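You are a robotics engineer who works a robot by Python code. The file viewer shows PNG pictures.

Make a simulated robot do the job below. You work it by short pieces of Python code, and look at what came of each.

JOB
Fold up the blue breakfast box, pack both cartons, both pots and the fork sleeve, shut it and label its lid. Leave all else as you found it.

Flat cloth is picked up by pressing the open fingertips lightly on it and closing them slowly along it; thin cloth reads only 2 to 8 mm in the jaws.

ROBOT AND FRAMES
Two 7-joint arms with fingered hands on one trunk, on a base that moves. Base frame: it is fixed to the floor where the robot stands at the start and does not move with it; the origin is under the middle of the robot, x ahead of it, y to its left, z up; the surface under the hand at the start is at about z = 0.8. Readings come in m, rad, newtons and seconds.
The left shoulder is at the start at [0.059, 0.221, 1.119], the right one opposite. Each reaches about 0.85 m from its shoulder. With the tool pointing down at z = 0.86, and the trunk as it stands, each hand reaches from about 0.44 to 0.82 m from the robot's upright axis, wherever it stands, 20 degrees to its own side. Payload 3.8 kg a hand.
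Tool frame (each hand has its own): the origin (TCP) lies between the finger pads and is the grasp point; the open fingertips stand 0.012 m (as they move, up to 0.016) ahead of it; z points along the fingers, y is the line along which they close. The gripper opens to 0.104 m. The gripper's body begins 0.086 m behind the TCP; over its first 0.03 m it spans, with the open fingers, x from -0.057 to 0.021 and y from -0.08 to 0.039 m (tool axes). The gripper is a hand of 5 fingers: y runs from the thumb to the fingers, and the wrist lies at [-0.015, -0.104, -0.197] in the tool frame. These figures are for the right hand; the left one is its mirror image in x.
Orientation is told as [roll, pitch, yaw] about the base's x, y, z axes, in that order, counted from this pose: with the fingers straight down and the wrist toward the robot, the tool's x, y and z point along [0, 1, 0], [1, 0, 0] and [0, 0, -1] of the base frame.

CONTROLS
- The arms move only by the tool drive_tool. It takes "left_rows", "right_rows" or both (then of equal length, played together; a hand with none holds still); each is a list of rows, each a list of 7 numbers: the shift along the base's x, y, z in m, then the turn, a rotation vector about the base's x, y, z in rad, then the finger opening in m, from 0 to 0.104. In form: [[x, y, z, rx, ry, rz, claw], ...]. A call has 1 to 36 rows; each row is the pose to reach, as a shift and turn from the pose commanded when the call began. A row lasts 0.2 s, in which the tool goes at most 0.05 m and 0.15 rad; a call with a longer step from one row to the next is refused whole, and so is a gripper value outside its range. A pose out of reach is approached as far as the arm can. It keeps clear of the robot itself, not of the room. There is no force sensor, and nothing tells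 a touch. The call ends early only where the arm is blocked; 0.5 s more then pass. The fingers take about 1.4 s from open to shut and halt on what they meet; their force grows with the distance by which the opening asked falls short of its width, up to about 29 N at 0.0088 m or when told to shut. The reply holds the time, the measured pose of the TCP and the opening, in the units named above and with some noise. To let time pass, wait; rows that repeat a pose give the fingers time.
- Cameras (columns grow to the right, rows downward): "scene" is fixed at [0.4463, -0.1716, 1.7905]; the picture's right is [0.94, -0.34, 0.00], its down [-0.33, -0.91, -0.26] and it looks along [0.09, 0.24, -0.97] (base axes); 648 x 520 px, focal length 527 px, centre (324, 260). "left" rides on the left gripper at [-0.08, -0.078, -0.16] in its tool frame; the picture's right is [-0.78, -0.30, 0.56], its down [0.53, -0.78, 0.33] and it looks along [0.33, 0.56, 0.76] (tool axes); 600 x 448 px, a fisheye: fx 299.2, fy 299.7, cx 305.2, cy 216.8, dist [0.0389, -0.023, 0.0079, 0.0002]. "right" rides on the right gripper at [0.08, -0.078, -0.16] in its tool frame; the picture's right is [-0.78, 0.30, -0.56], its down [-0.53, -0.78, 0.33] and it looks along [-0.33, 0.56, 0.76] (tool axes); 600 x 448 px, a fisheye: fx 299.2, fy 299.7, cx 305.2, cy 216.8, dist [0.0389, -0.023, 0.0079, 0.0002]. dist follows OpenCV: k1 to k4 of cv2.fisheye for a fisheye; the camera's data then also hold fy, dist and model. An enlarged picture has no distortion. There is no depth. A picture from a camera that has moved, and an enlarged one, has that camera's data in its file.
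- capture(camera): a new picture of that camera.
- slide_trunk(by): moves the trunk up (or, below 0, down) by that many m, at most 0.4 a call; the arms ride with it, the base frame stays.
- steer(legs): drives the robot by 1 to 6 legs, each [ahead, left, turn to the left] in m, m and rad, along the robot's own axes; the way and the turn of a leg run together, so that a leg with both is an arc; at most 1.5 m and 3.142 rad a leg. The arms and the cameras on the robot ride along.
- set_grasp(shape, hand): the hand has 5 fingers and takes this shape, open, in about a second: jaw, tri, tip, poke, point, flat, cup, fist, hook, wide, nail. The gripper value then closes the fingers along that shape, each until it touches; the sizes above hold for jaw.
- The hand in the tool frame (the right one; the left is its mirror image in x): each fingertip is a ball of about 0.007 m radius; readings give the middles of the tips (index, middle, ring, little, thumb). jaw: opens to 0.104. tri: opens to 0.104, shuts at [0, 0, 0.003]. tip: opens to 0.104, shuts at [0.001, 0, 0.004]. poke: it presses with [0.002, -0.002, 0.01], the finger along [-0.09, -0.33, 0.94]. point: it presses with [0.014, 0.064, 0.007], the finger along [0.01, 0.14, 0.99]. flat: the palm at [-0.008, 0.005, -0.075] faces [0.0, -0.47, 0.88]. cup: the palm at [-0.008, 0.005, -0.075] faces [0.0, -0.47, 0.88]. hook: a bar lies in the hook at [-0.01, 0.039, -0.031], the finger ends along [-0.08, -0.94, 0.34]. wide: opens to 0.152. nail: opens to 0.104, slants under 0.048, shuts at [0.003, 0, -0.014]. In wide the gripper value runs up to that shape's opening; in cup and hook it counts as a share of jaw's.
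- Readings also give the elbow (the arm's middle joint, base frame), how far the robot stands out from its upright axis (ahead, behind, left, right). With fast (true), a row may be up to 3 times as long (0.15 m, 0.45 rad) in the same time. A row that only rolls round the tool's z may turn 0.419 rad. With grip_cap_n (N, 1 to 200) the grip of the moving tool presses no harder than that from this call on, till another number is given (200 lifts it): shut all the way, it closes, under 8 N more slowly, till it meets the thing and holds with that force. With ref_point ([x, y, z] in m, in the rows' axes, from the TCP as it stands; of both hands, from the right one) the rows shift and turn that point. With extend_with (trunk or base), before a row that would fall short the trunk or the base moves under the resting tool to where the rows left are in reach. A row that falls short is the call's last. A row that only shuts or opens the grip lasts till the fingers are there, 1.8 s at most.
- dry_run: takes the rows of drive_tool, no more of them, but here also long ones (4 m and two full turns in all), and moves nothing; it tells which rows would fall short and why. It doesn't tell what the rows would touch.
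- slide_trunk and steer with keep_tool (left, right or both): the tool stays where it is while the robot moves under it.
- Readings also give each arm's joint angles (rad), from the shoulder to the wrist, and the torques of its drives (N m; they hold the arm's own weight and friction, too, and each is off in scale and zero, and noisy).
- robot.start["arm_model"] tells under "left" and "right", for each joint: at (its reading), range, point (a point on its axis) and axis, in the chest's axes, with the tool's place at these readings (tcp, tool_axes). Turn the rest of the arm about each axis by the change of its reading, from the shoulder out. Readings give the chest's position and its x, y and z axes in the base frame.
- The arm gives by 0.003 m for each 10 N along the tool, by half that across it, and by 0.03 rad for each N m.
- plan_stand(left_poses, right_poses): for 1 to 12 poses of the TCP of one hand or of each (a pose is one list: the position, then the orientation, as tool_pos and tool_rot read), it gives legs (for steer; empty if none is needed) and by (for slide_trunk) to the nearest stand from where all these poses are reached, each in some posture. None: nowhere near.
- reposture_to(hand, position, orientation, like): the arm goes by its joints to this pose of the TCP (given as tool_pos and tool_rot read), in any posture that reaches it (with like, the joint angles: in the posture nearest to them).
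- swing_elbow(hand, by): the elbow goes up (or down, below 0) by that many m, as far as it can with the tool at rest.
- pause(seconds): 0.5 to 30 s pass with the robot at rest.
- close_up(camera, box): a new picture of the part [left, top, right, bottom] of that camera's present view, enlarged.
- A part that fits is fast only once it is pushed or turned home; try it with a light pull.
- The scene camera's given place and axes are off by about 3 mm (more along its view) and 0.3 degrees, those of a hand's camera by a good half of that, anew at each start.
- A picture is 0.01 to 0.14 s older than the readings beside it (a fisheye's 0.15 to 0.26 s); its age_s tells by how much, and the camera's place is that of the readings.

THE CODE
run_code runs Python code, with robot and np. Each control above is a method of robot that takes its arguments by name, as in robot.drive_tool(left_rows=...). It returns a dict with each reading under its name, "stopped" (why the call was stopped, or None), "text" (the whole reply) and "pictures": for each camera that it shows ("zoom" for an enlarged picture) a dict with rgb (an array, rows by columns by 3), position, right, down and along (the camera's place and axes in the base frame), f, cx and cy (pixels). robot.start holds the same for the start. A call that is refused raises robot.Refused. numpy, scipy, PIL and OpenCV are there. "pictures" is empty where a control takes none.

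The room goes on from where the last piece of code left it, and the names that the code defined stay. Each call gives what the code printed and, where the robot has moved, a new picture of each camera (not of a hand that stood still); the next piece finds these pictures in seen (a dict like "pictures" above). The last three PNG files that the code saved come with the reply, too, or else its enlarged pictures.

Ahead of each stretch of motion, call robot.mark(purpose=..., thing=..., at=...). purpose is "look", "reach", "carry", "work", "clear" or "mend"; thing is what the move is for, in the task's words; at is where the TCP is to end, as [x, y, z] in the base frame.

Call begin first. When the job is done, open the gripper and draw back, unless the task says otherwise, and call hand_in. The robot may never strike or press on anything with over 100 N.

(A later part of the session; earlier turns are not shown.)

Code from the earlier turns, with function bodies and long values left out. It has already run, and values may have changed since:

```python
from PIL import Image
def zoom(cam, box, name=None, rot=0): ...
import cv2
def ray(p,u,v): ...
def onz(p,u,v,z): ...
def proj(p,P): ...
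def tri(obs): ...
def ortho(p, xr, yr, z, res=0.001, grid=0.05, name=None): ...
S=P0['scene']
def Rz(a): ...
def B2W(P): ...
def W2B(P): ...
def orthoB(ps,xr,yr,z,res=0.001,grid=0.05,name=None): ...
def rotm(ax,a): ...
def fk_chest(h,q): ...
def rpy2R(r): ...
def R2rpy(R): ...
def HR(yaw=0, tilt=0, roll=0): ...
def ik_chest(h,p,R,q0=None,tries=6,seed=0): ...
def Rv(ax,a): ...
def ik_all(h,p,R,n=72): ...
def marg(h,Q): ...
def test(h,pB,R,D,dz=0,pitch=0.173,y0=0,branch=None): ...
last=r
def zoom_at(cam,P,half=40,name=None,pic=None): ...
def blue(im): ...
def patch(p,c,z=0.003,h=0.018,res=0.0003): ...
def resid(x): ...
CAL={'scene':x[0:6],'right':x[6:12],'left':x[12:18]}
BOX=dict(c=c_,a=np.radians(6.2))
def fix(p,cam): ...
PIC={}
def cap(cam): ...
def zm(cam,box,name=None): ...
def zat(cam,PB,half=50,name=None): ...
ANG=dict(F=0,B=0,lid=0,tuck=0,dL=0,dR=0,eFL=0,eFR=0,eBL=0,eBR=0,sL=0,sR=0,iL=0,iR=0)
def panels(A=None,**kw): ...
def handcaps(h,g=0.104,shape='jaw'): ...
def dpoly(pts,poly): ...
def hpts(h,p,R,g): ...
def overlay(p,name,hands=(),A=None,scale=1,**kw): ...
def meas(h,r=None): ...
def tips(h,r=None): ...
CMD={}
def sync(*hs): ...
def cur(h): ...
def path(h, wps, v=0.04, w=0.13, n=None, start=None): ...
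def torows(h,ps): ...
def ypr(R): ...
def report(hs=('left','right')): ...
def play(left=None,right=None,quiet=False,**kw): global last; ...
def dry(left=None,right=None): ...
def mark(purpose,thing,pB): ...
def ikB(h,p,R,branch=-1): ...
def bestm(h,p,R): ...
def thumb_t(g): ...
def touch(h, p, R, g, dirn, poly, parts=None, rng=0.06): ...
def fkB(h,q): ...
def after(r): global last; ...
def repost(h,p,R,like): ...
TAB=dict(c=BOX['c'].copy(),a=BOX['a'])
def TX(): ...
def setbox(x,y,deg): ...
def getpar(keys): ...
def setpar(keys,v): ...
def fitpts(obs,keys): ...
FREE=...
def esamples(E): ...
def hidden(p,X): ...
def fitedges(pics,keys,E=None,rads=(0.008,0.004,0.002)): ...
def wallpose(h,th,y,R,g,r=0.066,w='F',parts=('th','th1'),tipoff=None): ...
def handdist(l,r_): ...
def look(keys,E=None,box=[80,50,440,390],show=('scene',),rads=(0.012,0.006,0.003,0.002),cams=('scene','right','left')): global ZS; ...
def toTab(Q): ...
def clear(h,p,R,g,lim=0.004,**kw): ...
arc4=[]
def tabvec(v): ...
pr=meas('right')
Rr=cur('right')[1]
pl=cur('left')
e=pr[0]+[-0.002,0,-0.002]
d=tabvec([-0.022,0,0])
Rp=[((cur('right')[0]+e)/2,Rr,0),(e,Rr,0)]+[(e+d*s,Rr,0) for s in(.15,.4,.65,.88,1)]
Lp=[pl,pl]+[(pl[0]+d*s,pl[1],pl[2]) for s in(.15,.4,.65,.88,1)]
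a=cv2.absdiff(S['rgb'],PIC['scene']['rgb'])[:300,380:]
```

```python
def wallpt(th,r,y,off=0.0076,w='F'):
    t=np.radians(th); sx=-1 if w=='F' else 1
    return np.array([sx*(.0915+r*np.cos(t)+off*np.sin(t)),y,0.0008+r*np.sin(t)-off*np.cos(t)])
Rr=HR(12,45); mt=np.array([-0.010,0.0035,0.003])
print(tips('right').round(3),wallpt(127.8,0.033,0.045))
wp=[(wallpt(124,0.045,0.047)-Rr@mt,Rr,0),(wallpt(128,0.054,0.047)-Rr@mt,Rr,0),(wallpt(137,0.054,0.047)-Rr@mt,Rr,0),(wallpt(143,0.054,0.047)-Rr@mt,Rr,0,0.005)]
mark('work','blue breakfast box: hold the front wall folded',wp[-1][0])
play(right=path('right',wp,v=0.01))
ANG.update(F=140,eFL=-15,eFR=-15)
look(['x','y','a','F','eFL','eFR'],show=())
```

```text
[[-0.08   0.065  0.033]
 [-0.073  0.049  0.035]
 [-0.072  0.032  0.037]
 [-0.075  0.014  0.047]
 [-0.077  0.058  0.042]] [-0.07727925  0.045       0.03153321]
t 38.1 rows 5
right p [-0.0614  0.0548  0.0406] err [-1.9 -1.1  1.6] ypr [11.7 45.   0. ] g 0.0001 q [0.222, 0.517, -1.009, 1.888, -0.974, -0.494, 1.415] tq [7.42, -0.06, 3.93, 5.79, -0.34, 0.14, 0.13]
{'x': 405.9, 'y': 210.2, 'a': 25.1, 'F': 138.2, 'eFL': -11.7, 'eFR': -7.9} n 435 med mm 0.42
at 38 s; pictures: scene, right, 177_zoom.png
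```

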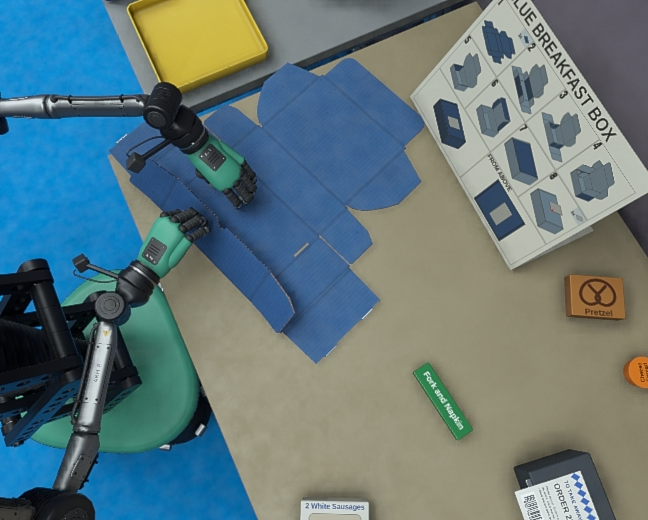

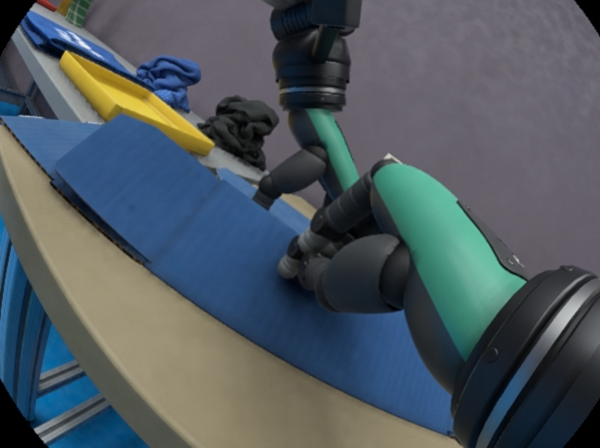

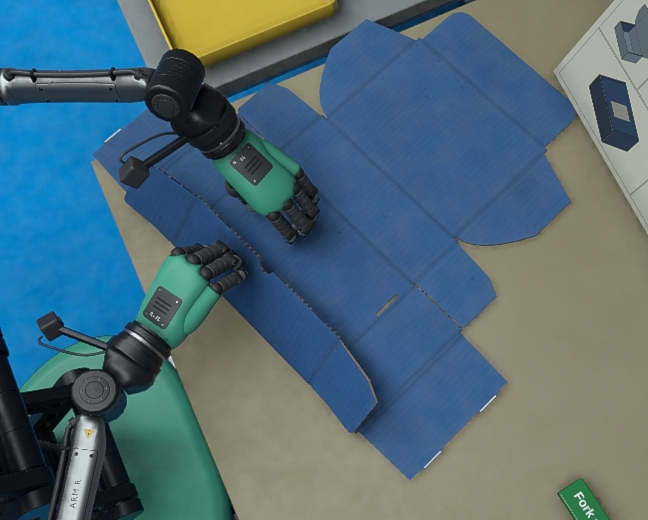

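```python
def fromTab(Q): return W2B(np.asarray(Q,float)@Rz(TAB['a']).T+TAB['c'])
def HT(yaw=0,tilt=0,roll=0): return Rz(TAB['a']-BOX['a'])@HR(yaw,tilt,roll)
OBST={'table':([-0.128,-1.2,-0.035],[0.76,0.266,-0.001]),'grey':([-0.003,0.298,-0.035],[0.76,1.2,0.0]),'tray':([0.03,0.328,0],[0.283,0.6,0.033]),'card':([0.495,-0.30,0],[0.7,0.15,0.3])}
def clear(h,p,R,g,lim=0.004,**kw):
    N,Q,rr=hpts(h,p,R,g); out=[]
    for k,poly in panels(**kw).items():
        d=dpoly(Q,poly)-rr-0.0008; i=np.argmin(d)
        if d[i]<lim: out.append('%s/%s %.0f'%(k,N[i],d[i]*1e3))
    T=toTab(Q)
    for k,(lo,hi) in OBST.items():
        d=np.linalg.norm(np.maximum(np.maximum(np.array(lo)-T,T-np.array(hi)),0),axis=1)-rr; i=np.argmin(d)
        if d[i]<lim: out.append('%s/%s %.0f'%(k,N[i],d[i]*1e3))
    return out
def bythumb(tip,R,g): return (np.array(tip)-R@thumb_t(g),R,g)
gL=0.06; RL=HT(-32,34)
gp=[[0.192,0.286,0.022],[0.202,0.279,-0.004],[0.212,0.278,-0.014],[0.232,0.278,-0.014],[0.250,0.278,-0.007],[0.262,0.276,0.010]]
GP=[bythumb(fromTab(q),RL,gL) for q in gp]
for q,x in zip(gp,GP): print(q,fromTab(q).round(3),clear('left',*x,lim=0.008),bestm('left',*x[:2]))
pl=cur('left'); pr=cur('right')
Lp=path('left',[(pl[0]+[0,0,0.004],pl[1],pl[2],0.004),(pl[0]+[0.005,0.005,0.03],pl[1],0.05,0.02),(np.array([0.12,0.14,0.09]),HR(-68,15),gL),(GP[0][0]+[-0.005,0,0.015],RL,gL),GP[0]+(0.015,)])
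for x in Lp: print(x[0].round(3),clear('left',*x,lim=0.008),handdist(x,pr))
```

```text
[0.192, 0.286, 0.022] [0.21  0.212 0.022] [] 0.97
[0.202, 0.279, -0.004] [ 0.217  0.202 -0.004] ['table/th 5', 'grey/th1 3'] 0.8
[0.212, 0.278, -0.014] [ 0.226  0.198 -0.014] ['table/th 4', 'grey/th1 -2'] 0.65
[0.232, 0.278, -0.014] [ 0.245  0.191 -0.014] ['dL/th1 -1', 'table/th 4', 'grey/th1 -2'] 0.32
[0.25, 0.278, -0.007] [ 0.262  0.185 -0.007] ['dL/th -8', 'table/th 4', 'grey/th1 2'] None
[0.262, 0.276, 0.01] [0.273 0.179 0.01 ] ['dL/th 0', 'table/th 7'] None
[0.022 0.061 0.007] ['base/idx -7', 'table/idx -4'] (np.float64(0.045), 'palm', 'mid1')
[0.022 0.062 0.014] ['base/idx 1', 'table/idx 4'] (np.float64(0.046), 'palm', 'ring1')
[0.026 0.066 0.035] [] (np.float64(0.054), 'palm', 'ring1')
[0.041 0.079 0.053] [] (np.float64(0.074), 'idx1', 'ring1')
[0.069 0.103 0.073] [] (np.float64(0.108), 'idx', 'mid1')
[0.102 0.128 0.087] [] (np.float64(0.148), 'idx', 'mid1')
[0.131 0.146 0.09 ] [] (np.float64(0.185), 'idx', 'idx1')
[0.165 0.164 0.084] [] (np.float64(0.199), 'cam', 'idx1')
[0.198 0.179 0.075] [] (np.float64(0.21), 'cam', 'idx1')
[0.22  0.188 0.064] [] (np.float64(0.209), 'cam', 'idx1')
[0.228 0.188 0.053] [] (np.float64(0.204), 'cam', 'idx1')
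[0.229 0.188 0.046] [] (np.float64(0.203), 'cam', 'idx1')
at 38 s; pictures: none, as the robot has not moved
```

```python
def chest_at(dz=0,dx=0,dy=0,dh=0):
    x,y,hd=last['robot x, y, heading']; z=last['chest position'][2]+dz
    s=(1.2176-z)/0.0908; R=Rz(hd+dh); o=np.array([x,y,0])+Rz(hd)@[dx,dy,0]
    return o+R@[-0.0036+0.022*s,0,z], R@rotm([0,1,0],0.076+0.097*s)
def bm(h,p,R,*a,**k):
    c,C=chest_at(**k); Q=ik_all(h,C.T@(B2W(p)-c),C.T@Rz(BOX['a'])@R); Q=Q[(Q[:,1]>0.05)&(Q[:,1]<1.9)&(Q[:,0]<2.2)]
    return -1 if len(Q)==0 else round(float(marg(h,Q).max()),2)
def flappt(tb,tl,tf,l,s,off=0.008,sy=1):
    X,Y,Z=np.eye(3); b,a,f=np.radians([tb,tb+tl,tf]); o=X*.0915+Z*.0008+.082*(X*np.cos(b)+Z*np.sin(b))
    u=X*np.cos(a)+Z*np.sin(a); n=-X*np.sin(a)+Z*np.cos(a); v=sy*Y*np.cos(f)+n*np.sin(f); nf=-sy*Y*np.sin(f)+n*np.cos(f)
    return o+u*l+sy*Y*.122+v*s-nf*off
def RY(deg): return rotm([0,1,0],-np.radians(deg))   # turns with the back wall
gL=0.06; RL=HT(-28,32)
gp=[[0.192,0.285,0.022],[0.202,0.278,-0.002],[0.212,0.277,-0.012],[0.232,0.277,-0.012],[0.250,0.277,-0.006],[0.260,0.275,0.010]]
GP=[bythumb(fromTab(q),RL,gL) for q in gp]
states=[(8,0,10,0.096,0.052,HR(-52,38),.062),(20,3,12,0.088,0.046,RY(4)@HR(-62,44),.068),(35,8,15,0.08,0.042,RY(18)@HR(-72,48),.07),(50,14,17,0.075,0.04,RY(34)@HR(-75,50),.07),(65,21,19,0.075,0.04,RY(52)@HR(-75,50),.07),(78,27,20,0.075,0.04,RY(70)@HR(-75,50),.07)]
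PT1=[]
for q,x in zip(gp,GP): print(q,clear('left',*x,lim=0.005),[bm('left',*x,dz=d) for d in(0,-.06,-.1)])
for tb,tl,tf,l,s,R,g in states:
    x=bythumb(flappt(tb,tl,tf,l,s),R,g); PT1.append(x)
    N,Q,rr=hpts('left',*x); m=np.array([not n.startswith('th') for n in N]); P=panels(B=tb,lid=tl,dL=tf)
    print(tb,x[0].round(3),ypr(R),clear('left',*x,lim=0.01,B=tb,lid=tl,dL=tf),'fing',min((dpoly(Q[m],P[k])-rr[m]).min() for k in('lid','dL')).round(3),handdist(x,pr),[bm('left',*x,dz=d) for d in(0,-.06,-.1)])
print([bm('right',*pr,dz=d) for d in(0,-.06,-.1)])
for p,o in [((0.22,0.19,0.04),(-65,50)),((0.17,0.12,0.035),(-75,50)),((0.14,0.1,0.04),(-88,45)),((0.10,0.09,0.06),(-102,42))]:
    print(p,o,[bm('left',np.array(p),HR(*o),dz=d) for d in(0,-.06,-.1)])
```

```text
[0.192, 0.285, 0.022] [] [1.06, 1.17, 1.05]
[0.202, 0.278, -0.002] ['table/th 4'] [0.91, 1.15, 1.13]
[0.212, 0.277, -0.012] ['table/th 3', 'grey/th1 1'] [0.79, 1.12, 1.2]
[0.232, 0.277, -0.012] ['dL/th -2', 'table/th 3', 'grey/th1 1'] [0.58, 0.99, 1.16]
[0.25, 0.277, -0.006] ['dL/th -8', 'table/th 3', 'grey/th1 4'] [0.29, 0.88, 1.07]
[0.26, 0.275, 0.01] ['dL/th 0'] [-1, 0.85, 1.04]
8 [0.285 0.152 0.053] [-52.  38.  -0.] ['dL/th1 -8'] fing 0.031 (np.float64(0.211), 'cam', 'idx1') [-1, 0.85, 1.03]
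20 [0.26  0.144 0.097] [-65.6  45.8   5.1] ['dL/th1 -10'] fing 0.032 (np.float64(0.225), 'cam', 'idx1') [0.51, 0.93, 1.09]
35 [0.212 0.139 0.14 ] [-93.   50.4  27.5] ['dL/th1 -13'] fing 0.036 (np.float64(0.229), 'cam', 'idx1') [0.85, 1.13, 1.21]
50 [0.159 0.138 0.165] [-115.1   46.7   52. ] ['dL/th1 -14'] fing 0.032 (np.float64(0.213), 'idx1', 'idx1') [1.19, 1.06, 0.95]
65 [0.103 0.138 0.177] [-128.9   37.1   72.5] ['dL/th1 -14'] fing 0.027 (np.float64(0.159), 'idx1', 'idx1') [1.0, 0.8, 0.7]
78 [0.053 0.138 0.17 ] [-136.9   24.7   87.9] ['dL/th1 -13'] fing 0.025 (np.float64(0.105), 'idx1', 'idx1') [0.87, 0.67, 0.56]
[0.63, 0.41, 0.28]
(0.22, 0.19, 0.04) (-65, 50) [-1, 0.88, 1.08]
(0.17, 0.12, 0.035) (-75, 50) [0.49, 0.98, 1.17]
(0.14, 0.1, 0.04) (-88, 45) [0.36, 0.91, 1.1]
(0.1, 0.09, 0.06) (-102, 42) [0.45, 0.86, 0.92]
at 38 s; pictures: none, as the robot has not moved
```

```python
mark('reach','blue breakfast box: lid flap',GP[0][0])
after(robot.slide_trunk(by=-0.07,keep_tool='both')); report(); print(last['t'],last['chest position'],last['stopped'])
look(['x','y','a','F'],show=('scene',))
```

```text
left p [0.0219 0.061  0.0117] err [ 0.1 -0.4  6.2] ypr [-82.3   0.1   0.1] g 0.0513 q [0.689, 0.506, -0.574, 1.707, 1.028, -1.311, -0.494] tq [8.03, 1.76, 3.01, 2.58, -0.14, 0.08, -0.23]
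right p [-0.0629  0.0553  0.0406] err [-3.1 -0.5  1.6] ypr [11.8 45.  -0.2] g 0.0001 q [0.367, 0.607, -1.061, 2.143, -0.703, -0.674, 1.196] tq [5.98, -0.27, 3.88, 5.5, -0.4, 0.38, 0.2]
39.9 [-0.0948, 0.1366, 1.1497] None
{'x': 405.7, 'y': 210.2, 'a': 25.1, 'F': 138.4} n 439 med mm 0.47
at 41 s; pictures: scene, o0.png
```

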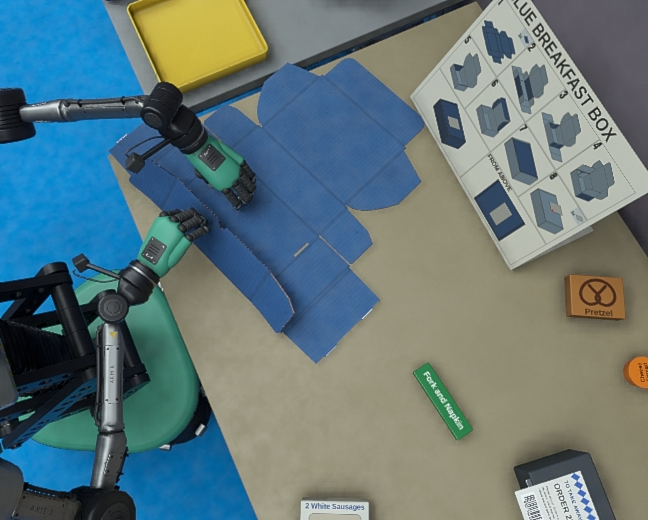

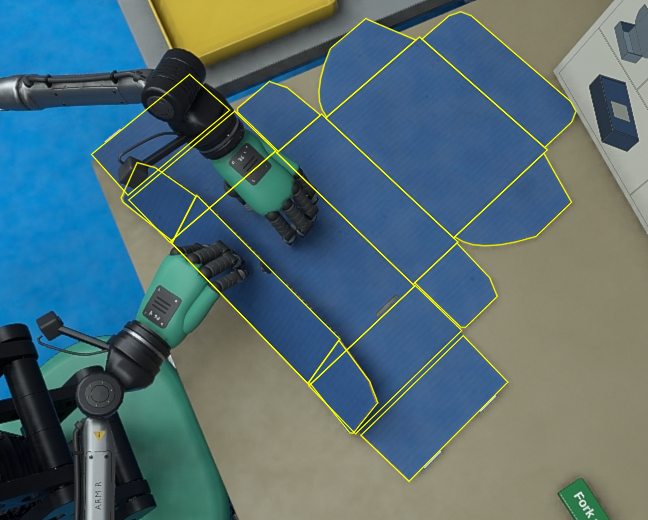

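```python
GP=[bythumb(fromTab(q),HT(-28,32),gL) for q in gp]; RL=GP[0][1]
pl=cur('left'); pr=cur('right')
Lp=[pl]+path('left',[(pl[0]+[0,0,0.004],pl[1],pl[2],0.004),(pl[0]+[0.005,0.005,0.03],pl[1],0.05,0.02),(np.array([0.12,0.14,0.08]),HR(-66,15),gL),(GP[0][0]+[-0.008,-0.002,0.012],RL,gL),GP[0]+(0.015,)])
play(left=Lp,right=[(pr[0]-[0,0,0.004],pr[1],0)])
look(['x','y','a','F'],show=())
z=zat('left',fromTab([0.22,0.28,0]),90); overlay(z,'o1.png',hands=['left'])
print(toTab(tips('left')).round(4))
```

```text
t 45.7 rows 12
left p [0.2304 0.1881 0.0443] err [-0.3 -0.1 -0.4] ypr [-47.   32.1  -0.2] g 0.0607 q [0.565, 0.518, -0.115, 1.379, 1.234, -0.737, -0.747] tq [12.84, 6.59, 4.73, 6.57, 0.45, 0.96, 0.0]
right p [-0.0606  0.0549  0.0372] err [-1.  -0.8  2.2] ypr [11.9 45.1 -0.2] g 0.0001 q [0.36, 0.604, -1.058, 2.135, -0.719, -0.665, 1.204] tq [5.34, 1.7, 3.8, 4.02, -0.15, -0.03, 0.19]
{'x': 406.0, 'y': 210.1, 'a': 25.2, 'F': 141.2} n 486 med mm 0.46
[[0.2452 0.2494 0.06  ]
 [0.2533 0.264  0.0601]
 [0.2596 0.2789 0.0642]
 [0.2626 0.2956 0.0753]
 [0.1918 0.285  0.0216]]
at 46 s; pictures: scene, right, left, o1.png
```

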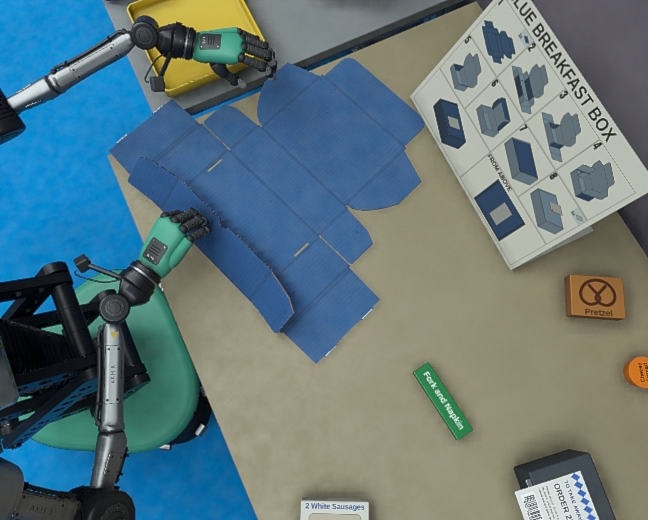

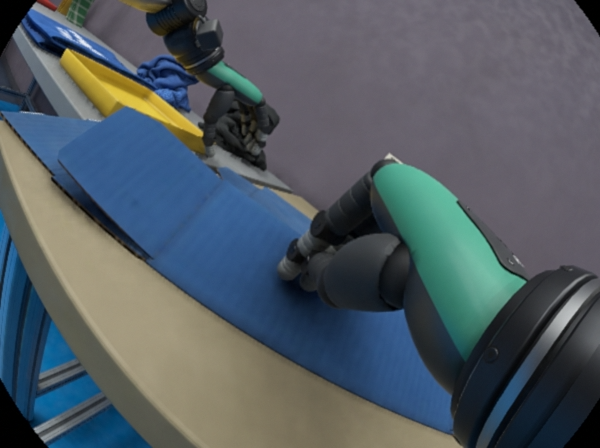

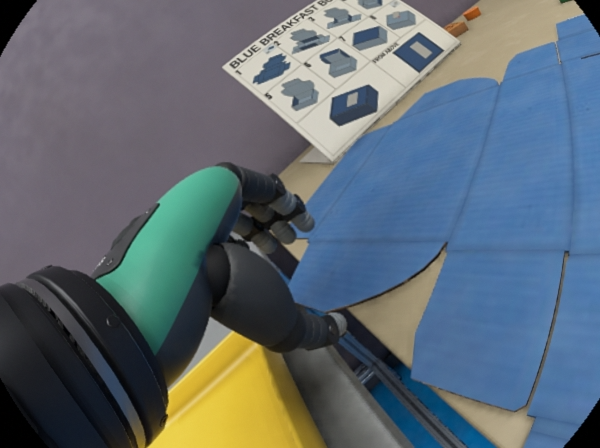

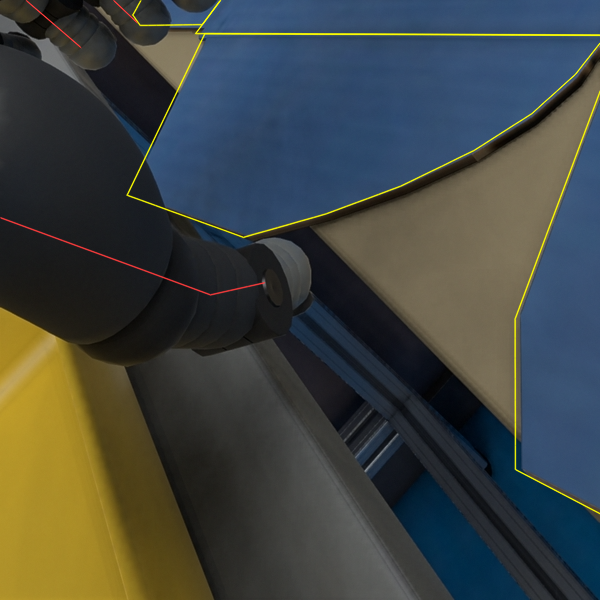

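```python
for uv in[(315,230),(515,430),(247,345),(400,598)]: print(toTab(W2B(onz(z,*uv,TAB['c'][2]))).round(4))
states=[(8,0,10,0.098,0.054,HR(-52,42),.062),(20,3,12,0.09,0.05,RY(3)@HR(-62,52),.066),(35,8,15,0.085,0.046,RY(16)@HR(-72,60),.07),(50,14,17,0.08,0.044,RY(33)@HR(-76,62),.07),(65,21,19,0.08,0.044,RY(52)@HR(-76,62),.07),(78,27,20,0.08,0.044,RY(70)@HR(-76,62),.07)]
PT1=[]
for tb,tl,tf,l,s,R,g in states:
    x=bythumb(flappt(tb,tl,tf,l,s),R,g); P=panels(B=tb,lid=tl,dL=tf); n=flappt(tb,tl,tf,l,s,1)-flappt(tb,tl,tf,l,s,0)
    x=(touch('left',*x,n,P['dL'],parts=('th','th1')),R,g); PT1.append(x)
    N,Q,rr=hpts('left',*x); m=np.array([not n.startswith('th') for n in N])
    print(tb,(x[0]+R@thumb_t(g)).round(3),clear('left',*x,lim=0.015,B=tb,lid=tl,dL=tf),'fing',min((dpoly(Q[m],P[k])-rr[m]).min() for k in('lid','dL')).round(3),bm('left',*x))
```

```text
[0.2175 0.2695 0.    ]
[0.1445 0.2692 0.    ]
[0.2072 0.3001 0.    ]
[0.1409 0.3014 0.    ]
8 [ 0.274  0.183 -0.008] ['lid/idx 8', 'dL/mid -2', 'table/th 6', 'grey/th1 -3', 'tray/wrist 4'] fing -0.001 0.7
20 [0.26  0.178 0.043] ['dL/th1 -0'] fing 0.01 0.73
35 [0.23  0.173 0.096] ['dL/th1 -0'] fing 0.022 0.86
50 [0.187 0.171 0.132] ['dL/th1 -0'] fing 0.02 0.96
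65 [0.138 0.171 0.155] ['dL/th1 -0'] fing 0.018 0.99
78 [0.092 0.171 0.159] ['dL/th1 -0'] fing 0.017 0.86
at 46 s; pictures: none, as the robot has not moved
```

```python
gp=[[0.202,0.279,-0.002],[0.212,0.2785,-0.012],[0.232,0.2785,-0.012],[0.250,0.2785,-0.005],[0.259,0.277,0.010]]
GP=[bythumb(fromTab(q),RL,gL) for q in gp]
mid=bythumb([0.268,0.176,0.028],HR(-54,42),0.063)
mark('work','blue breakfast box: raise the lid and back wall',PT1[1][0])
play(left=path('left',[x+(0.009,) for x in GP]+[mid+(0.012,),PT1[1]+(0.014,)]))
ANG.update(B=18,lid=3,dL=12)
E2=dict(FREE); E2['lid']=[]; 
look(['x','y','a','B','lid','dL','tuck'],show=('scene',),box=[80,10,440,350])
```

```text
t 49.7 rows 16
left p [0.2703 0.1568 0.0777] err [ 1.  -1.   0.1] ypr [-65.3  53.6   4.3] g 0.0663 q [0.853, 0.323, 0.096, 0.798, 1.775, -1.037, -1.648] tq [16.25, 3.69, 2.1, 6.28, 0.96, -0.02, -0.02]
{'x': 415.0, 'y': 209.9, 'a': 21.7, 'B': 1.1, 'lid': 31.0, 'dL': 12.8, 'tuck': -28.9} n 360 med mm 1.28
at 50 s; pictures: scene, left, o0.png
```

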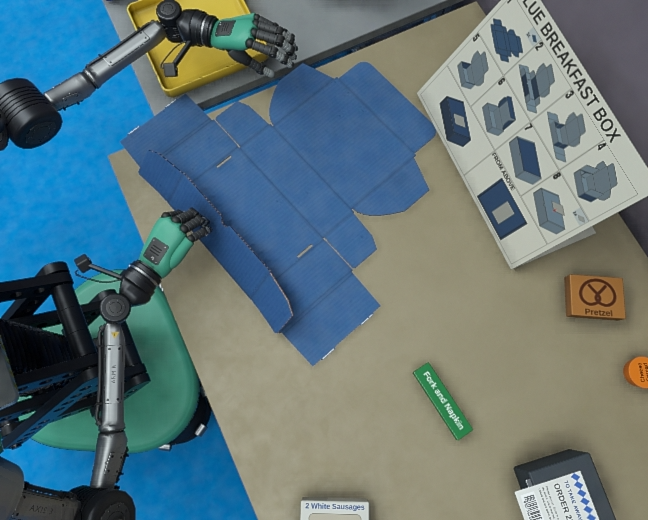

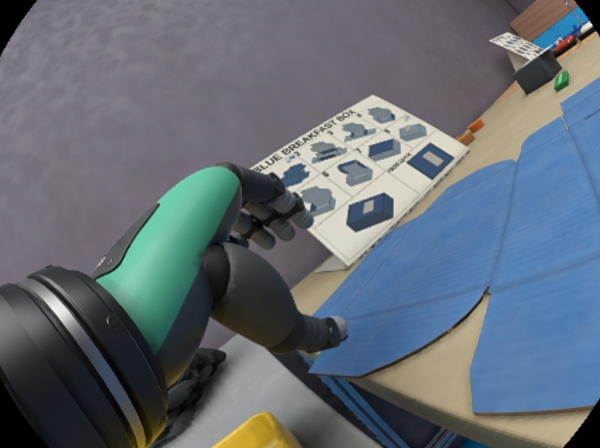

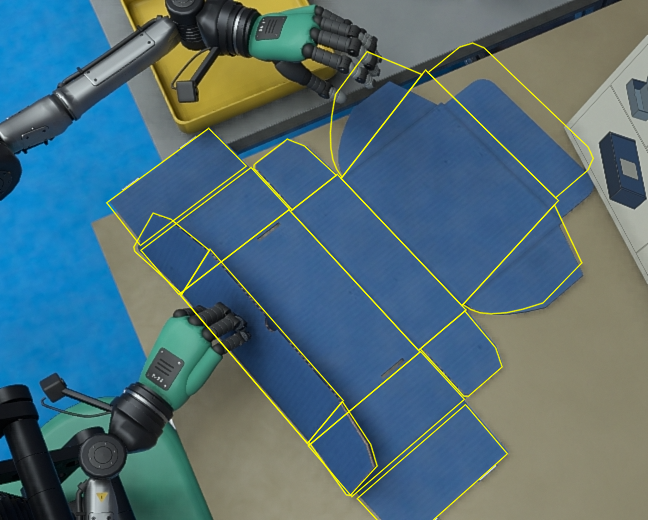

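```python
ANG.update(B=0,lid=0,dL=0,tuck=0)
look(['x','y','a','F','eFL','eFR'],show=(),box=[80,40,460,400])
look(['x','y','a','F','B','lid','dL','dR'],show=('scene',),box=[80,40,460,400],rads=(0.004,0.002))
S0=dict(S); A=np.array([S['right'],S['down'],S['along']]).T
for k in('position','right','down','along'): S0[k]=PIC['scene'][k]
for nm,p,uvs in(('start',S0,[(409,98),(511,269)]),('now',PIC['scene'],[(418,91),(513,268)])):
    print(nm,[toTab(W2B(onz(p,u,v,0.804))).round(3) for u,v in uvs])
print(toTab(np.zeros(3)),np.degrees(BOX['a']-TAB['a'])); report()
```

```text
{'x': 417.5, 'y': 210.7, 'a': 21.6, 'F': 133.8, 'eFL': -10.0, 'eFR': -6.8} n 477 med mm 0.52
{'x': 417.3, 'y': 210.8, 'a': 21.7, 'F': 134.0, 'B': 0.1, 'lid': -0.1, 'dL': -2.2, 'dR': 0.8} n 479 med mm 0.45
start [array([0.496, 0.116, 0.   ]), array([ 0.497, -0.298,  0.   ])]
now [array([0.521, 0.122, 0.   ]), array([ 0.501, -0.298,  0.   ])]
[0.07333453 0.01714003 0.        ] 15.467620253543336
left p [0.2495 0.1766 0.0777] err [ 1.1 -0.9  0.1] ypr [-61.8  53.6   4.3] g 0.0663 q [0.853, 0.323, 0.096, 0.798, 1.775, -1.037, -1.648] tq [16.25, 3.69, 2.1, 6.28, 0.96, -0.02, -0.02]
right p [-0.0745  0.055   0.036 ] err [-0.7 -0.8  1. ] ypr [15.5 45.  -0.2] g 0.0001 q [0.36, 0.604, -1.058, 2.131, -0.721, -0.661, 1.206] tq [6.39, 0.28, 3.96, 5.15, -0.33, 0.22, 0.18]
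at 50 s; pictures: o0.png
```

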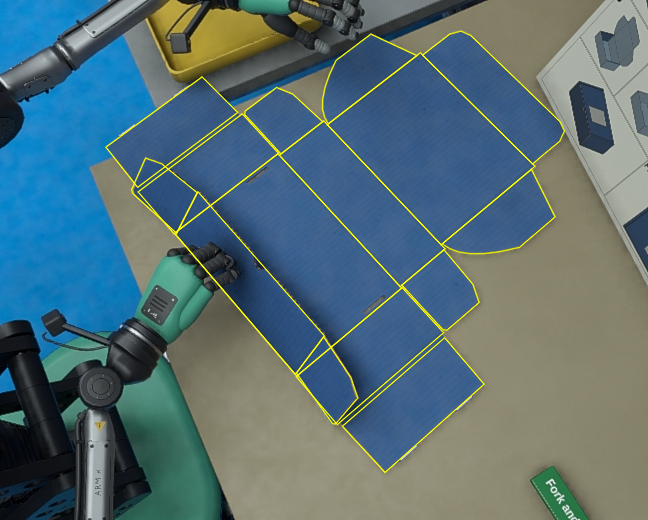

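```python
mark('mend','blue breakfast box: flat hand to go under the lid',[0.26,0.09,0.05])
after(robot.set_grasp(shape='flat',hand='left')); print(last['left_fingertips'],last['left_finger_gap'],last['t']); report(['left'])
for c in CAL: cap(c)
zat('scene',meas('left')[0],65,'o1.png'); zat('right',meas('left')[0],55,'o2.png');
```

```text
[[-0.0125, 0.0957, -0.0227], [0.0104, 0.1043, -0.018], [0.0322, 0.0919, -0.0161], [0.0531, 0.0706, -0.0299], [-0.0474, 0.0517, -0.0445]] 0.0959 50.6
left p [0.2496 0.1764 0.0774] err [ 1.1 -1.1 -0.2] ypr [-61.7  53.4   4. ] g 0.0959 q [0.855, 0.323, 0.094, 0.798, 1.773, -1.037, -1.646] tq [16.16, 4.48, 2.34, 6.25, 1.18, -0.04, -0.05]
at 51 s; pictures: scene, left, o1.png, o2.png
```

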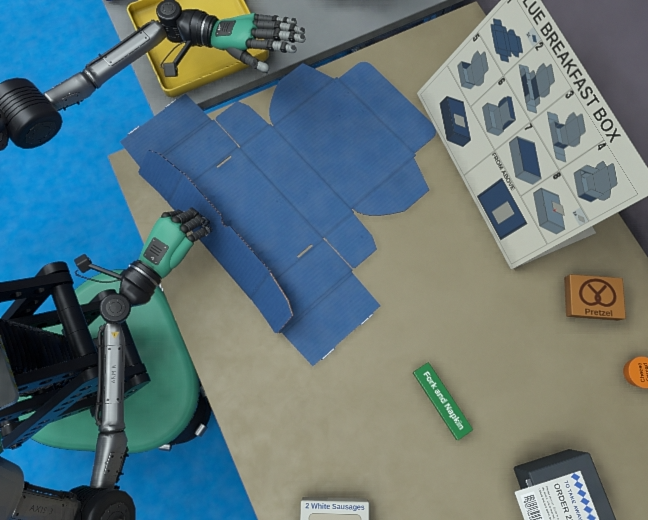

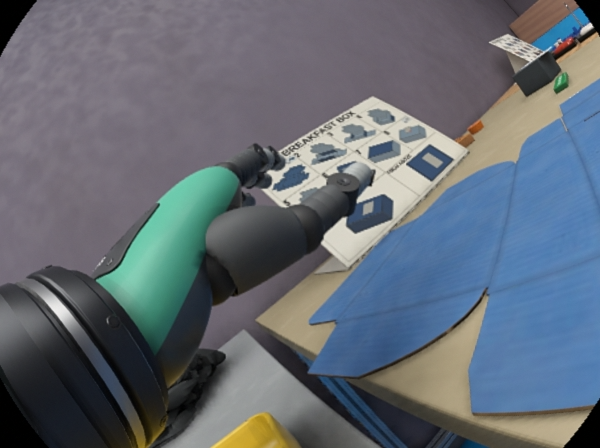

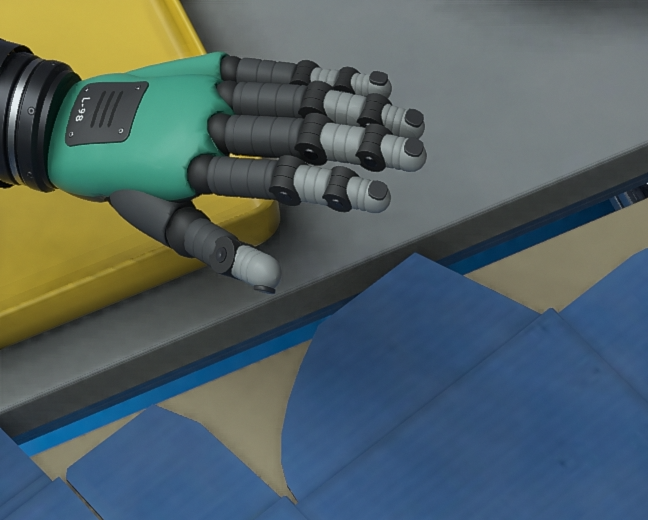

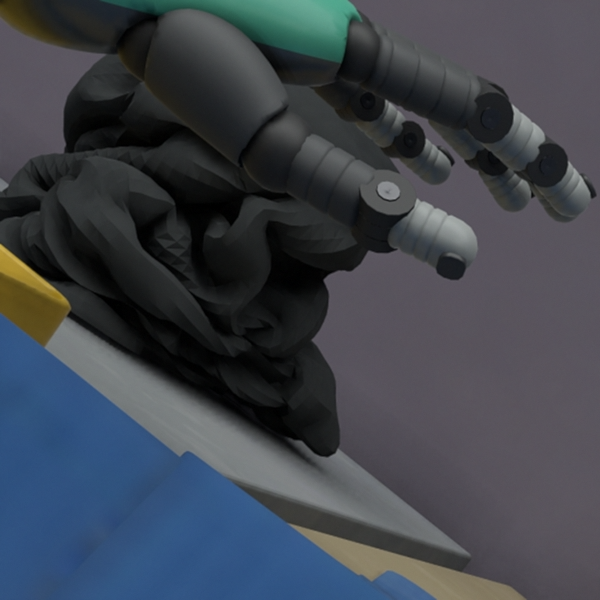

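```python
za=zat('scene',meas('left')[0],65); zb=zat('right',meas('left')[0],55); p,R,g=meas('left')
for n,a,b in[('MCP',(198,174),(365,48)),('PIP',(283,180),(495,105)),('DIP',(340,188),(552,160)),('tip',(376,196),(568,200)),('tMCP',(180,228),(275,150)),('tIP',(222,253),(385,208)),('ttip',(262,271),(455,240)),('tbase',(128,200),(160,35))]:
    X,e=tri([(za,*a),(zb,*b)]); print(n,(R.T@(W2B(X)-p)).round(3),np.round(e,4))
```

```text
MCP [-0.019  0.032 -0.083] [0.0007 0.0007]
PIP [-0.02   0.069 -0.057] [0.0007 0.0007]
DIP [-0.017  0.085 -0.035] [0.0016 0.0016]
tip [-0.013  0.09  -0.02 ] [0.0016 0.0016]
tMCP [-0.027 -0.004 -0.068] [0.0041 0.0041]
tIP [-0.041  0.02  -0.049] [0.007 0.007]
ttip [-0.048  0.038 -0.035] [0.0062 0.0062]
tbase [-0.018 -0.024 -0.097] [0.0029 0.0029]
at 51 s; pictures: 213_zoom.png, 214_zoom.png
```

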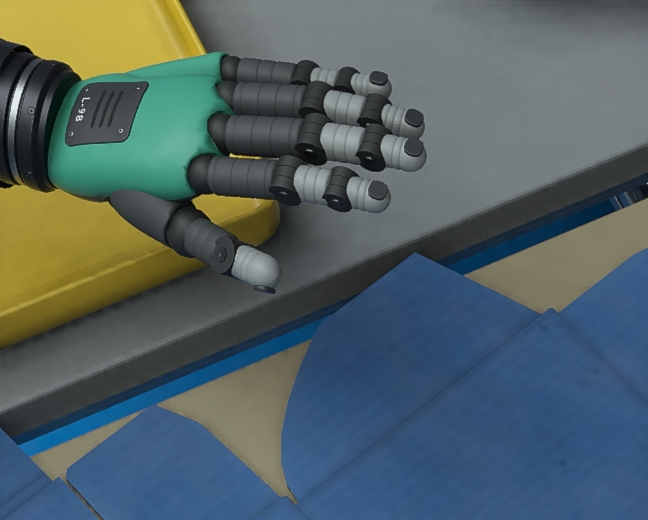

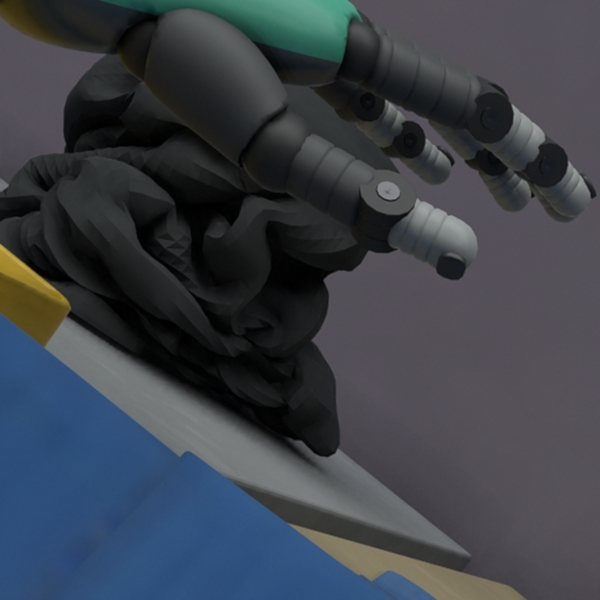

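```python
SHAPE={'left':'flat','right':'jaw'}
MCP=dict(idx=(.012,.028,-.076),mid=(-.010,.031,-.074),ring=(-.031,.028,-.076),lit=(-.049,.021,-.080))
FLAT=dict(idx=(.0125,.0957,-.0227),mid=(-.0104,.1043,-.018),ring=(-.0322,.0919,-.0161),lit=(-.0531,.0706,-.0299))
def handcaps(h,g=0.104,shape=None):
    shape=shape or SHAPE[h]; C=[]; y=0.007+g/2 if g>0.002 else 0.004
    T=FLAT if shape=='flat' else dict(idx=(.006,y,.004),mid=(-.011,y,.004),ring=(-.028,y+.001,0),lit=(-.043,y+.002-.04*g,-.012-.07*g))
    for n in MCP:
        m=np.array(MCP[n]);t=np.array(T[n]); d=t-m; L=np.linalg.norm(d); d=d/L; e=np.array([0,d[2],-d[1]]); e/=np.linalg.norm(e)
        k=m+d*L*0.52+e*np.sqrt(max(0.0445**2-(L/2)**2,1e-5))*0.9; C+=[(n,t,k,.008),(n+'1',k,m,.010)]
    if shape=='flat':
        t=np.array([.0474,.0517,-.0445]);k=np.array([.04,.03,-.057]);m=np.array([.027,.004,-.075]);b=np.array([.014,-.02,-.095])
    else:
        t=np.array([0,(-.008-g/2) if g>0.002 else 0,.003]); k=np.array([0,-.015-g*.44,-.017]); m=np.array([.002,-.027-g*.22,-.047]); b=np.array([.005,-.028,-.085])
    C+=[('th',t,k,.008),('th1',k,m,.0105),('th2',m,b,.015)]
    for x in(.006,-.017,-.04): C.append(('palm',np.array([x,-.038,-.112]),np.array([x,.018,-.083]),.016))
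    C+=[('neck',np.array([-.015,-.05,-.125]),np.array([-.015,-.065,-.145]),.035),('flange',np.array([-.015,-.085,-.172]),np.array([-.015,-.104,-.197]),.044),('wrist',np.array([-.015,-.104,-.197]),np.array([-.015,-.105,-.198]),.06),('cam',np.array([.085,-.087,-.172]),np.array([.085,-.086,-.171]),.026),('boom',np.array([.085,-.087,-.172]),np.array([.02,-.08,-.165]),.01)]
    s=np.array([-1,1,1]) if h=='left' else np.ones(3)
    return [(n,a*s,b*s,r) for n,a,b,r in C]
def ftip(h): return np.array([.0104 if h=='left' else -.0104,.1043,-.018])
def byflat(h,tip,R): return (np.array(tip)-R@ftip(h),R,0.104)
CMD['left'][2]=0.104
pinL=byflat('left',[0.255,0.075,0.001],HR(-62,-5))
Lp=path('left',[byflat('left',[0.26,0.078,0.06],HR(-62,8)),byflat('left',[0.255,0.075,0.015],HR(-62,-5))+(0.02,),pinL+(0.006,)])
for x in Lp: print(x[0].round(3),clear('left',*x,lim=0.008),bm('left',*x))
def pinchpose(th,r,y,tilt,g,w='F'):
    R=HR(0,tilt); return (wallpt(th,r,y,off=0,w=w)-R@[0,0,0.003],R,g)
for tilt in(18,5,-8):
    x=pinchpose(90-tilt,0.06,0.085,tilt,0.0); print(tilt,bm('right',*x),bm('right',x[0]+[-0.04,-0.01,0.08],rotm([1,0,0],0.22)@x[1]))
```

```text
[0.244 0.175 0.075] [] 0.8
[0.236 0.171 0.069] [] 0.91
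[0.228 0.168 0.063] [] 0.97
[0.221 0.166 0.055] [] 1.0
[0.215 0.164 0.047] [] 1.0
[0.209 0.163 0.038] [] 0.98
[0.204 0.162 0.029] [] 0.93
[0.199 0.163 0.017] [] 0.87
[0.196 0.163 0.006] ['lid/ring 4', 'table/ring 7'] 0.77
[ 0.196  0.163 -0.001] ['lid/ring -3', 'table/ring -0'] 0.75
[ 0.196  0.163 -0.006] ['lid/ring -8', 'dL/lit 8', 'table/ring -5'] 0.74
[ 0.196  0.163 -0.008] ['lid/mid -9', 'dL/lit 6', 'table/ring -7'] 0.74
18 0.29 0.01
5 0.42 0.15
-8 0.61 0.35
at 51 s; pictures: none, as the robot has not moved
```

```python
mark('reach','blue breakfast box: pin the lid',pinL[0])
play(left=Lp); print(last['left_fingertips'])
R1=HR(12,45); R2=HR(8,36)
wp=[(wallpt(110,0.052,0.055)-R1@mt,R1,0),(wallpt(82,0.06,0.06)-R2@mt,R2,0),(wallpt(62,0.085,0.07,off=0.01),HR(4,26),0.012),(np.array([-0.135,0.08,0.112]),HR(0,16),0.05),(np.array([-0.118,0.085,0.104]),HR(0,12),0.06)]
Rp=path('right',wp,v=0.022)
for x in Rp: print(x[0].round(3),round(x[2],3),clear('right',*x,F=74,eFL=-8,eFR=-8),bm('right',*x))
mark('reach','blue breakfast box: pinch the front wall',pinchpose(76,0.06,0.085,12,0)[0])
play(right=Rp)
ANG.update(F=74,eFL=-8,eFR=-6,dL=0,dR=0,B=0,lid=0)
look(['x','y','a','F','eFL','eFR'],show=('right',),box=[80,40,460,400])
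```

```text
t 53.6 rows 12
left p [ 0.1959  0.1638 -0.0076] err [-0.4  0.5  0.2] ypr [-62.   -4.6  -0.1] g 0.0959 q [1.108, 0.374, -0.534, 0.798, 1.03, -1.211, -0.784] tq [16.0, 2.11, 3.95, 5.01, 0.38, 0.62, -0.09]
[[-0.0121, 0.0963, -0.0253], [0.0104, 0.1076, -0.0212], [0.0325, 0.0976, -0.024], [0.055, 0.0761, -0.0362], [-0.0376, 0.0564, -0.0475]]
[-0.079  0.06   0.044] 0.0 ['F/th1 -10'] 0.36
[-0.093  0.065  0.054] 0.0 ['F/th -7'] 0.29
[-0.111  0.069  0.059] 0.0 ['F/idx -7'] 0.22
[-0.132  0.07   0.065] 0.007 ['F/ring -5'] 0.15
[-0.14   0.07   0.074] 0.016 ['F/ring 1'] 0.12
[-0.139  0.073  0.092] 0.029 [] 0.12
[-0.137  0.078  0.109] 0.043 [] 0.14
[-0.129  0.082  0.11 ] 0.055 [] 0.2
[-0.118  0.085  0.104] 0.06 [] 0.26
t 55.9 rows 9
right p [-0.1181  0.0838  0.1045] err [-0.1 -1.2  0.5] ypr [-0.1 12.1 -0.1] g 0.0342 q [0.506, 0.099, -0.97, 2.264, -0.216, -1.733, 0.67] tq [7.48, -4.49, 2.47, 5.49, -0.66, 0.84, 0.2]
{'x': 418.1, 'y': 211.3, 'a': 21.5, 'F': 83.7, 'eFL': -11.4, 'eFR': -8.3} n 460 med mm 0.52
at 56 s; pictures: scene, right, left, o0.png
```

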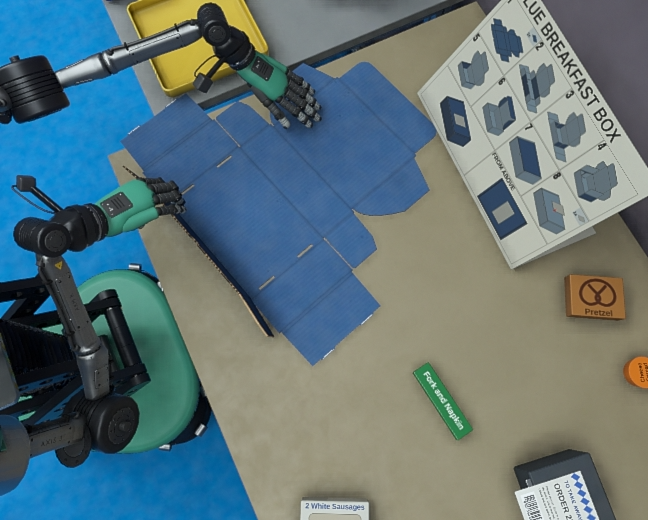

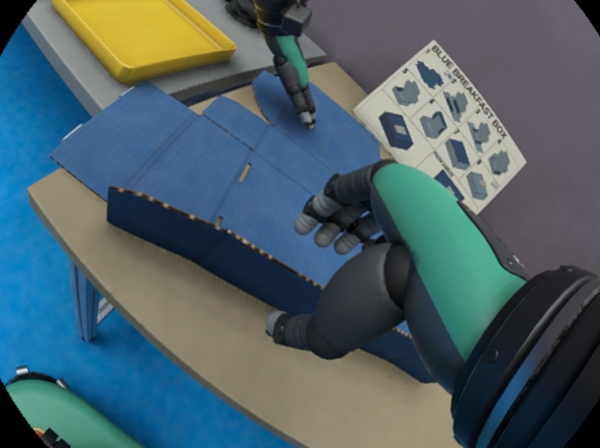

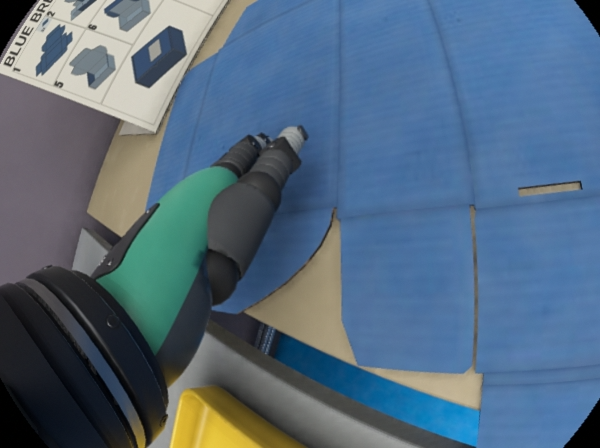

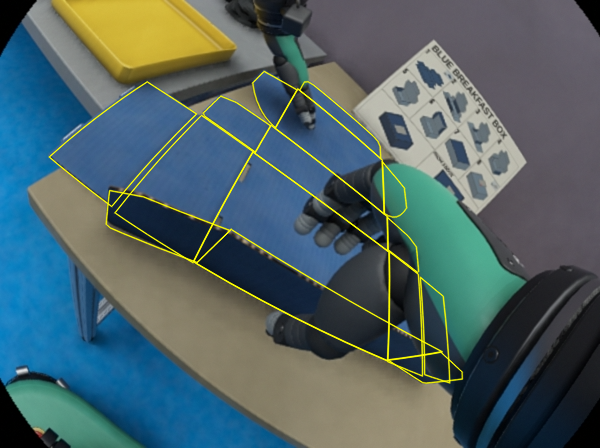

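```python
_panels0=panels
ANG.update(roll=0,pitch=0,dz=0)
def rigid(A):
    Rx=rotm([1,0,0],np.radians(A['roll'])); Ry=rotm([0,1,0],np.radians(A['pitch'])); piv=np.array([0.0915,-0.133,0])
    return lambda P:(np.asarray(P)-piv)@(Rx@Ry).T+piv+[0,0,A['dz']*1e-3], Rx@Ry
def panels(A=None,**kw):
    A=dict(A or ANG); A.update(kw); P=_panels0(A)
    if A['roll'] or A['pitch'] or A['dz']:
        f,_=rigid(A); P={k:f(v) for k,v in P.items()}
    return P
PB=np.array([-0.055,0,0])
pin0=pinchpose(86,0.058,0.085,2,0)
f,Rr_=rigid(dict(roll=16,pitch=0,dz=3))
lift=(f(pin0[0])+PB,Rr_@HR(0,-10),0.0); print(lift[0],bm('right',*lift),bm('right',*pin0))
st_=dict(roll=16,sR=14,eBR=12,dR=12,dL=-3,sL=-4)
for yaw,tilt,x in[(-75,8,0.265),(-70,0,0.26),(-80,5,0.25),(-65,0,0.27)]:
    R=HR(yaw,tilt); back=-R@[0,1,0]; back[2]=0; back/=np.linalg.norm(back)
    for s,zz in((0.12,0.03),(0.06,0.018),(0,0.012)):
        p=byflat('left',np.array([x,0.095,zz])+back*s,R)
        print(yaw,tilt,s,[c for c in clear('left',*p,lim=0.012,**st_) if not c.startswith(('tray','grey','table'))],[c for c in clear('left',p[0]+PB,*p[1:],lim=0.012) if c.startswith(('tray','grey'))],bm('left',p[0]+PB,R))
```

```text
[-0.15065057  0.05956011  0.12235735] 0.25 0.45
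-75 8 0.12 [] ['tray/lit 1'] 1.03
-75 8 0.06 [] [] 0.96
-75 8 0 ['dL/palm 6'] [] 0.83
-70 0 0.12 [] ['tray/lit 9'] 0.98
-70 0 0.06 [] [] 1.04
-70 0 0 ['lid/idx1 12', 'dL/palm -8'] [] 1.03
-80 5 0.12 [] ['tray/lit 3'] 0.93
-80 5 0.06 [] [] 0.9
-80 5 0 ['dL/palm 2'] [] 0.81
-65 0 0.12 [] ['tray/lit 11'] 1.08
-65 0 0.06 [] [] 1.09
-65 0 0 ['lid/idx1 10', 'dL/palm -10'] [] 1.08
at 56 s; pictures: none, as the robot has not moved
```

```python
pin0=pinchpose(84,0.057,0.085,4,0)
Rp=path('right',[(pin0[0]+[-0.006,0,0.022],HR(0,7),0.05),(pin0[0],pin0[1],0.036)],v=0.02)+[pin0]
play(right=Rp,grip_cap_n=20); print(last['right_fingertips'])
```

```text
t 59.3 rows 5
right p [-0.0995  0.0848  0.0598] err [-1.8 -0.2 -0.7] ypr [ 0.2  4.2 -0.1] g 0.0001 q [0.517, 0.068, -0.916, 2.094, -0.108, -1.695, 0.654] tq [8.8, -4.64, 2.85, 6.29, -0.57, 0.8, 0.2]
[[0.0061, 0.0052, 0.0036], [-0.0108, 0.0045, 0.0034], [-0.0276, 0.004, 0.0004], [-0.0431, 0.003, -0.0115], [-0.0002, -0.009, 0.003]]
at 59 s; pictures: scene, right
```

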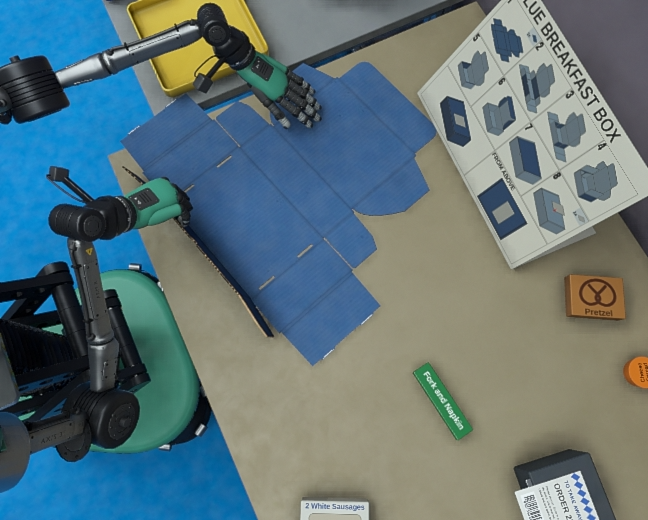

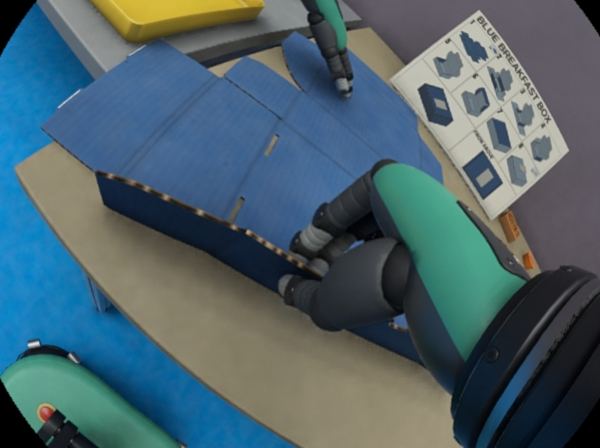

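```python
RLf=HR(-72,5); back=-RLf@[0,1,0]; back[2]=0; back/=np.linalg.norm(back)
entry=byflat('left',np.array([0.265,0.095,0.045])+back*0.135+PB,RLf)
Lp=path('left',[byflat('left',[0.25,0.085,0.03],HR(-63,-3))+(0.02,),byflat('left',[0.20,0.17,0.05],HR(-68,2)),entry],v=0.035)
wp=[]
for s,pb in((0.1,0.35),(0.45,0.8),(1,1)):
    f,Rr_=rigid(dict(roll=17*s,pitch=0,dz=3*s)); wp.append((f(pin0[0])+PB*pb,Rr_@HR(0,4-12*s),0.0))
Rp=[cur('right')]*5+path('right',wp,v=0.015)
for i,x in enumerate(Lp): print(clear('left',*x,lim=0.008),end=' ')
mark('mend','blue breakfast box: draw it back and tip its left side up',wp[-1][0])
play(left=Lp,right=Rp); print(last['right_fingertips'])
BOX['c']=B2W(PB); ANG.update(roll=15,sR=12,eBR=10,dR=10,F=90)
look(['x','y','a','roll','pitch','F','B','lid','sR','sL'],show=('scene','left'),box=[60,20,440,380],rads=(0.025,0.015,0.008,0.004,0.002))
```

```text
['lid/ring 3', 'table/ring 6'] [] [] [] [] [] [] t 62.4 rows 13
left p [0.1262 0.3173 0.0138] err [-0.6 -0.3 -4.2] ypr [-72.    4.9   0. ] g 0.0959 q [0.693, 0.787, -0.23, 1.25, 1.438, -1.361, -1.075] tq [12.89, 8.17, 6.42, 5.01, 0.81, 0.46, -0.1]
right p [-0.153   0.0577  0.1243] err [-0.3 -0.1 -0.3] ypr [ 2.5 -7.8 16.9] g 0.0001 q [0.632, 0.23, -0.698, 2.309, 0.506, -1.873, 0.857] tq [9.8, -2.87, 3.76, 4.28, -0.15, 0.61, 0.29]
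[[0.005, 0.0059, 0.0037], [-0.0104, 0.0038, 0.0034], [-0.0265, 0.0022, -0.0013], [-0.0421, 0.0029, -0.0116], [0.0005, -0.0072, 0.0036]]
{'x': 341.6, 'y': 221.1, 'a': 17.2, 'roll': 14.3, 'pitch': -7.0, 'F': 92.4, 'B': -6.1, 'lid': 3.8, 'sR': -18.8, 'sL': -22.7} n 349 med mm 1.22
at 62 s; pictures: scene, right, left, o0.png, o1.png
```

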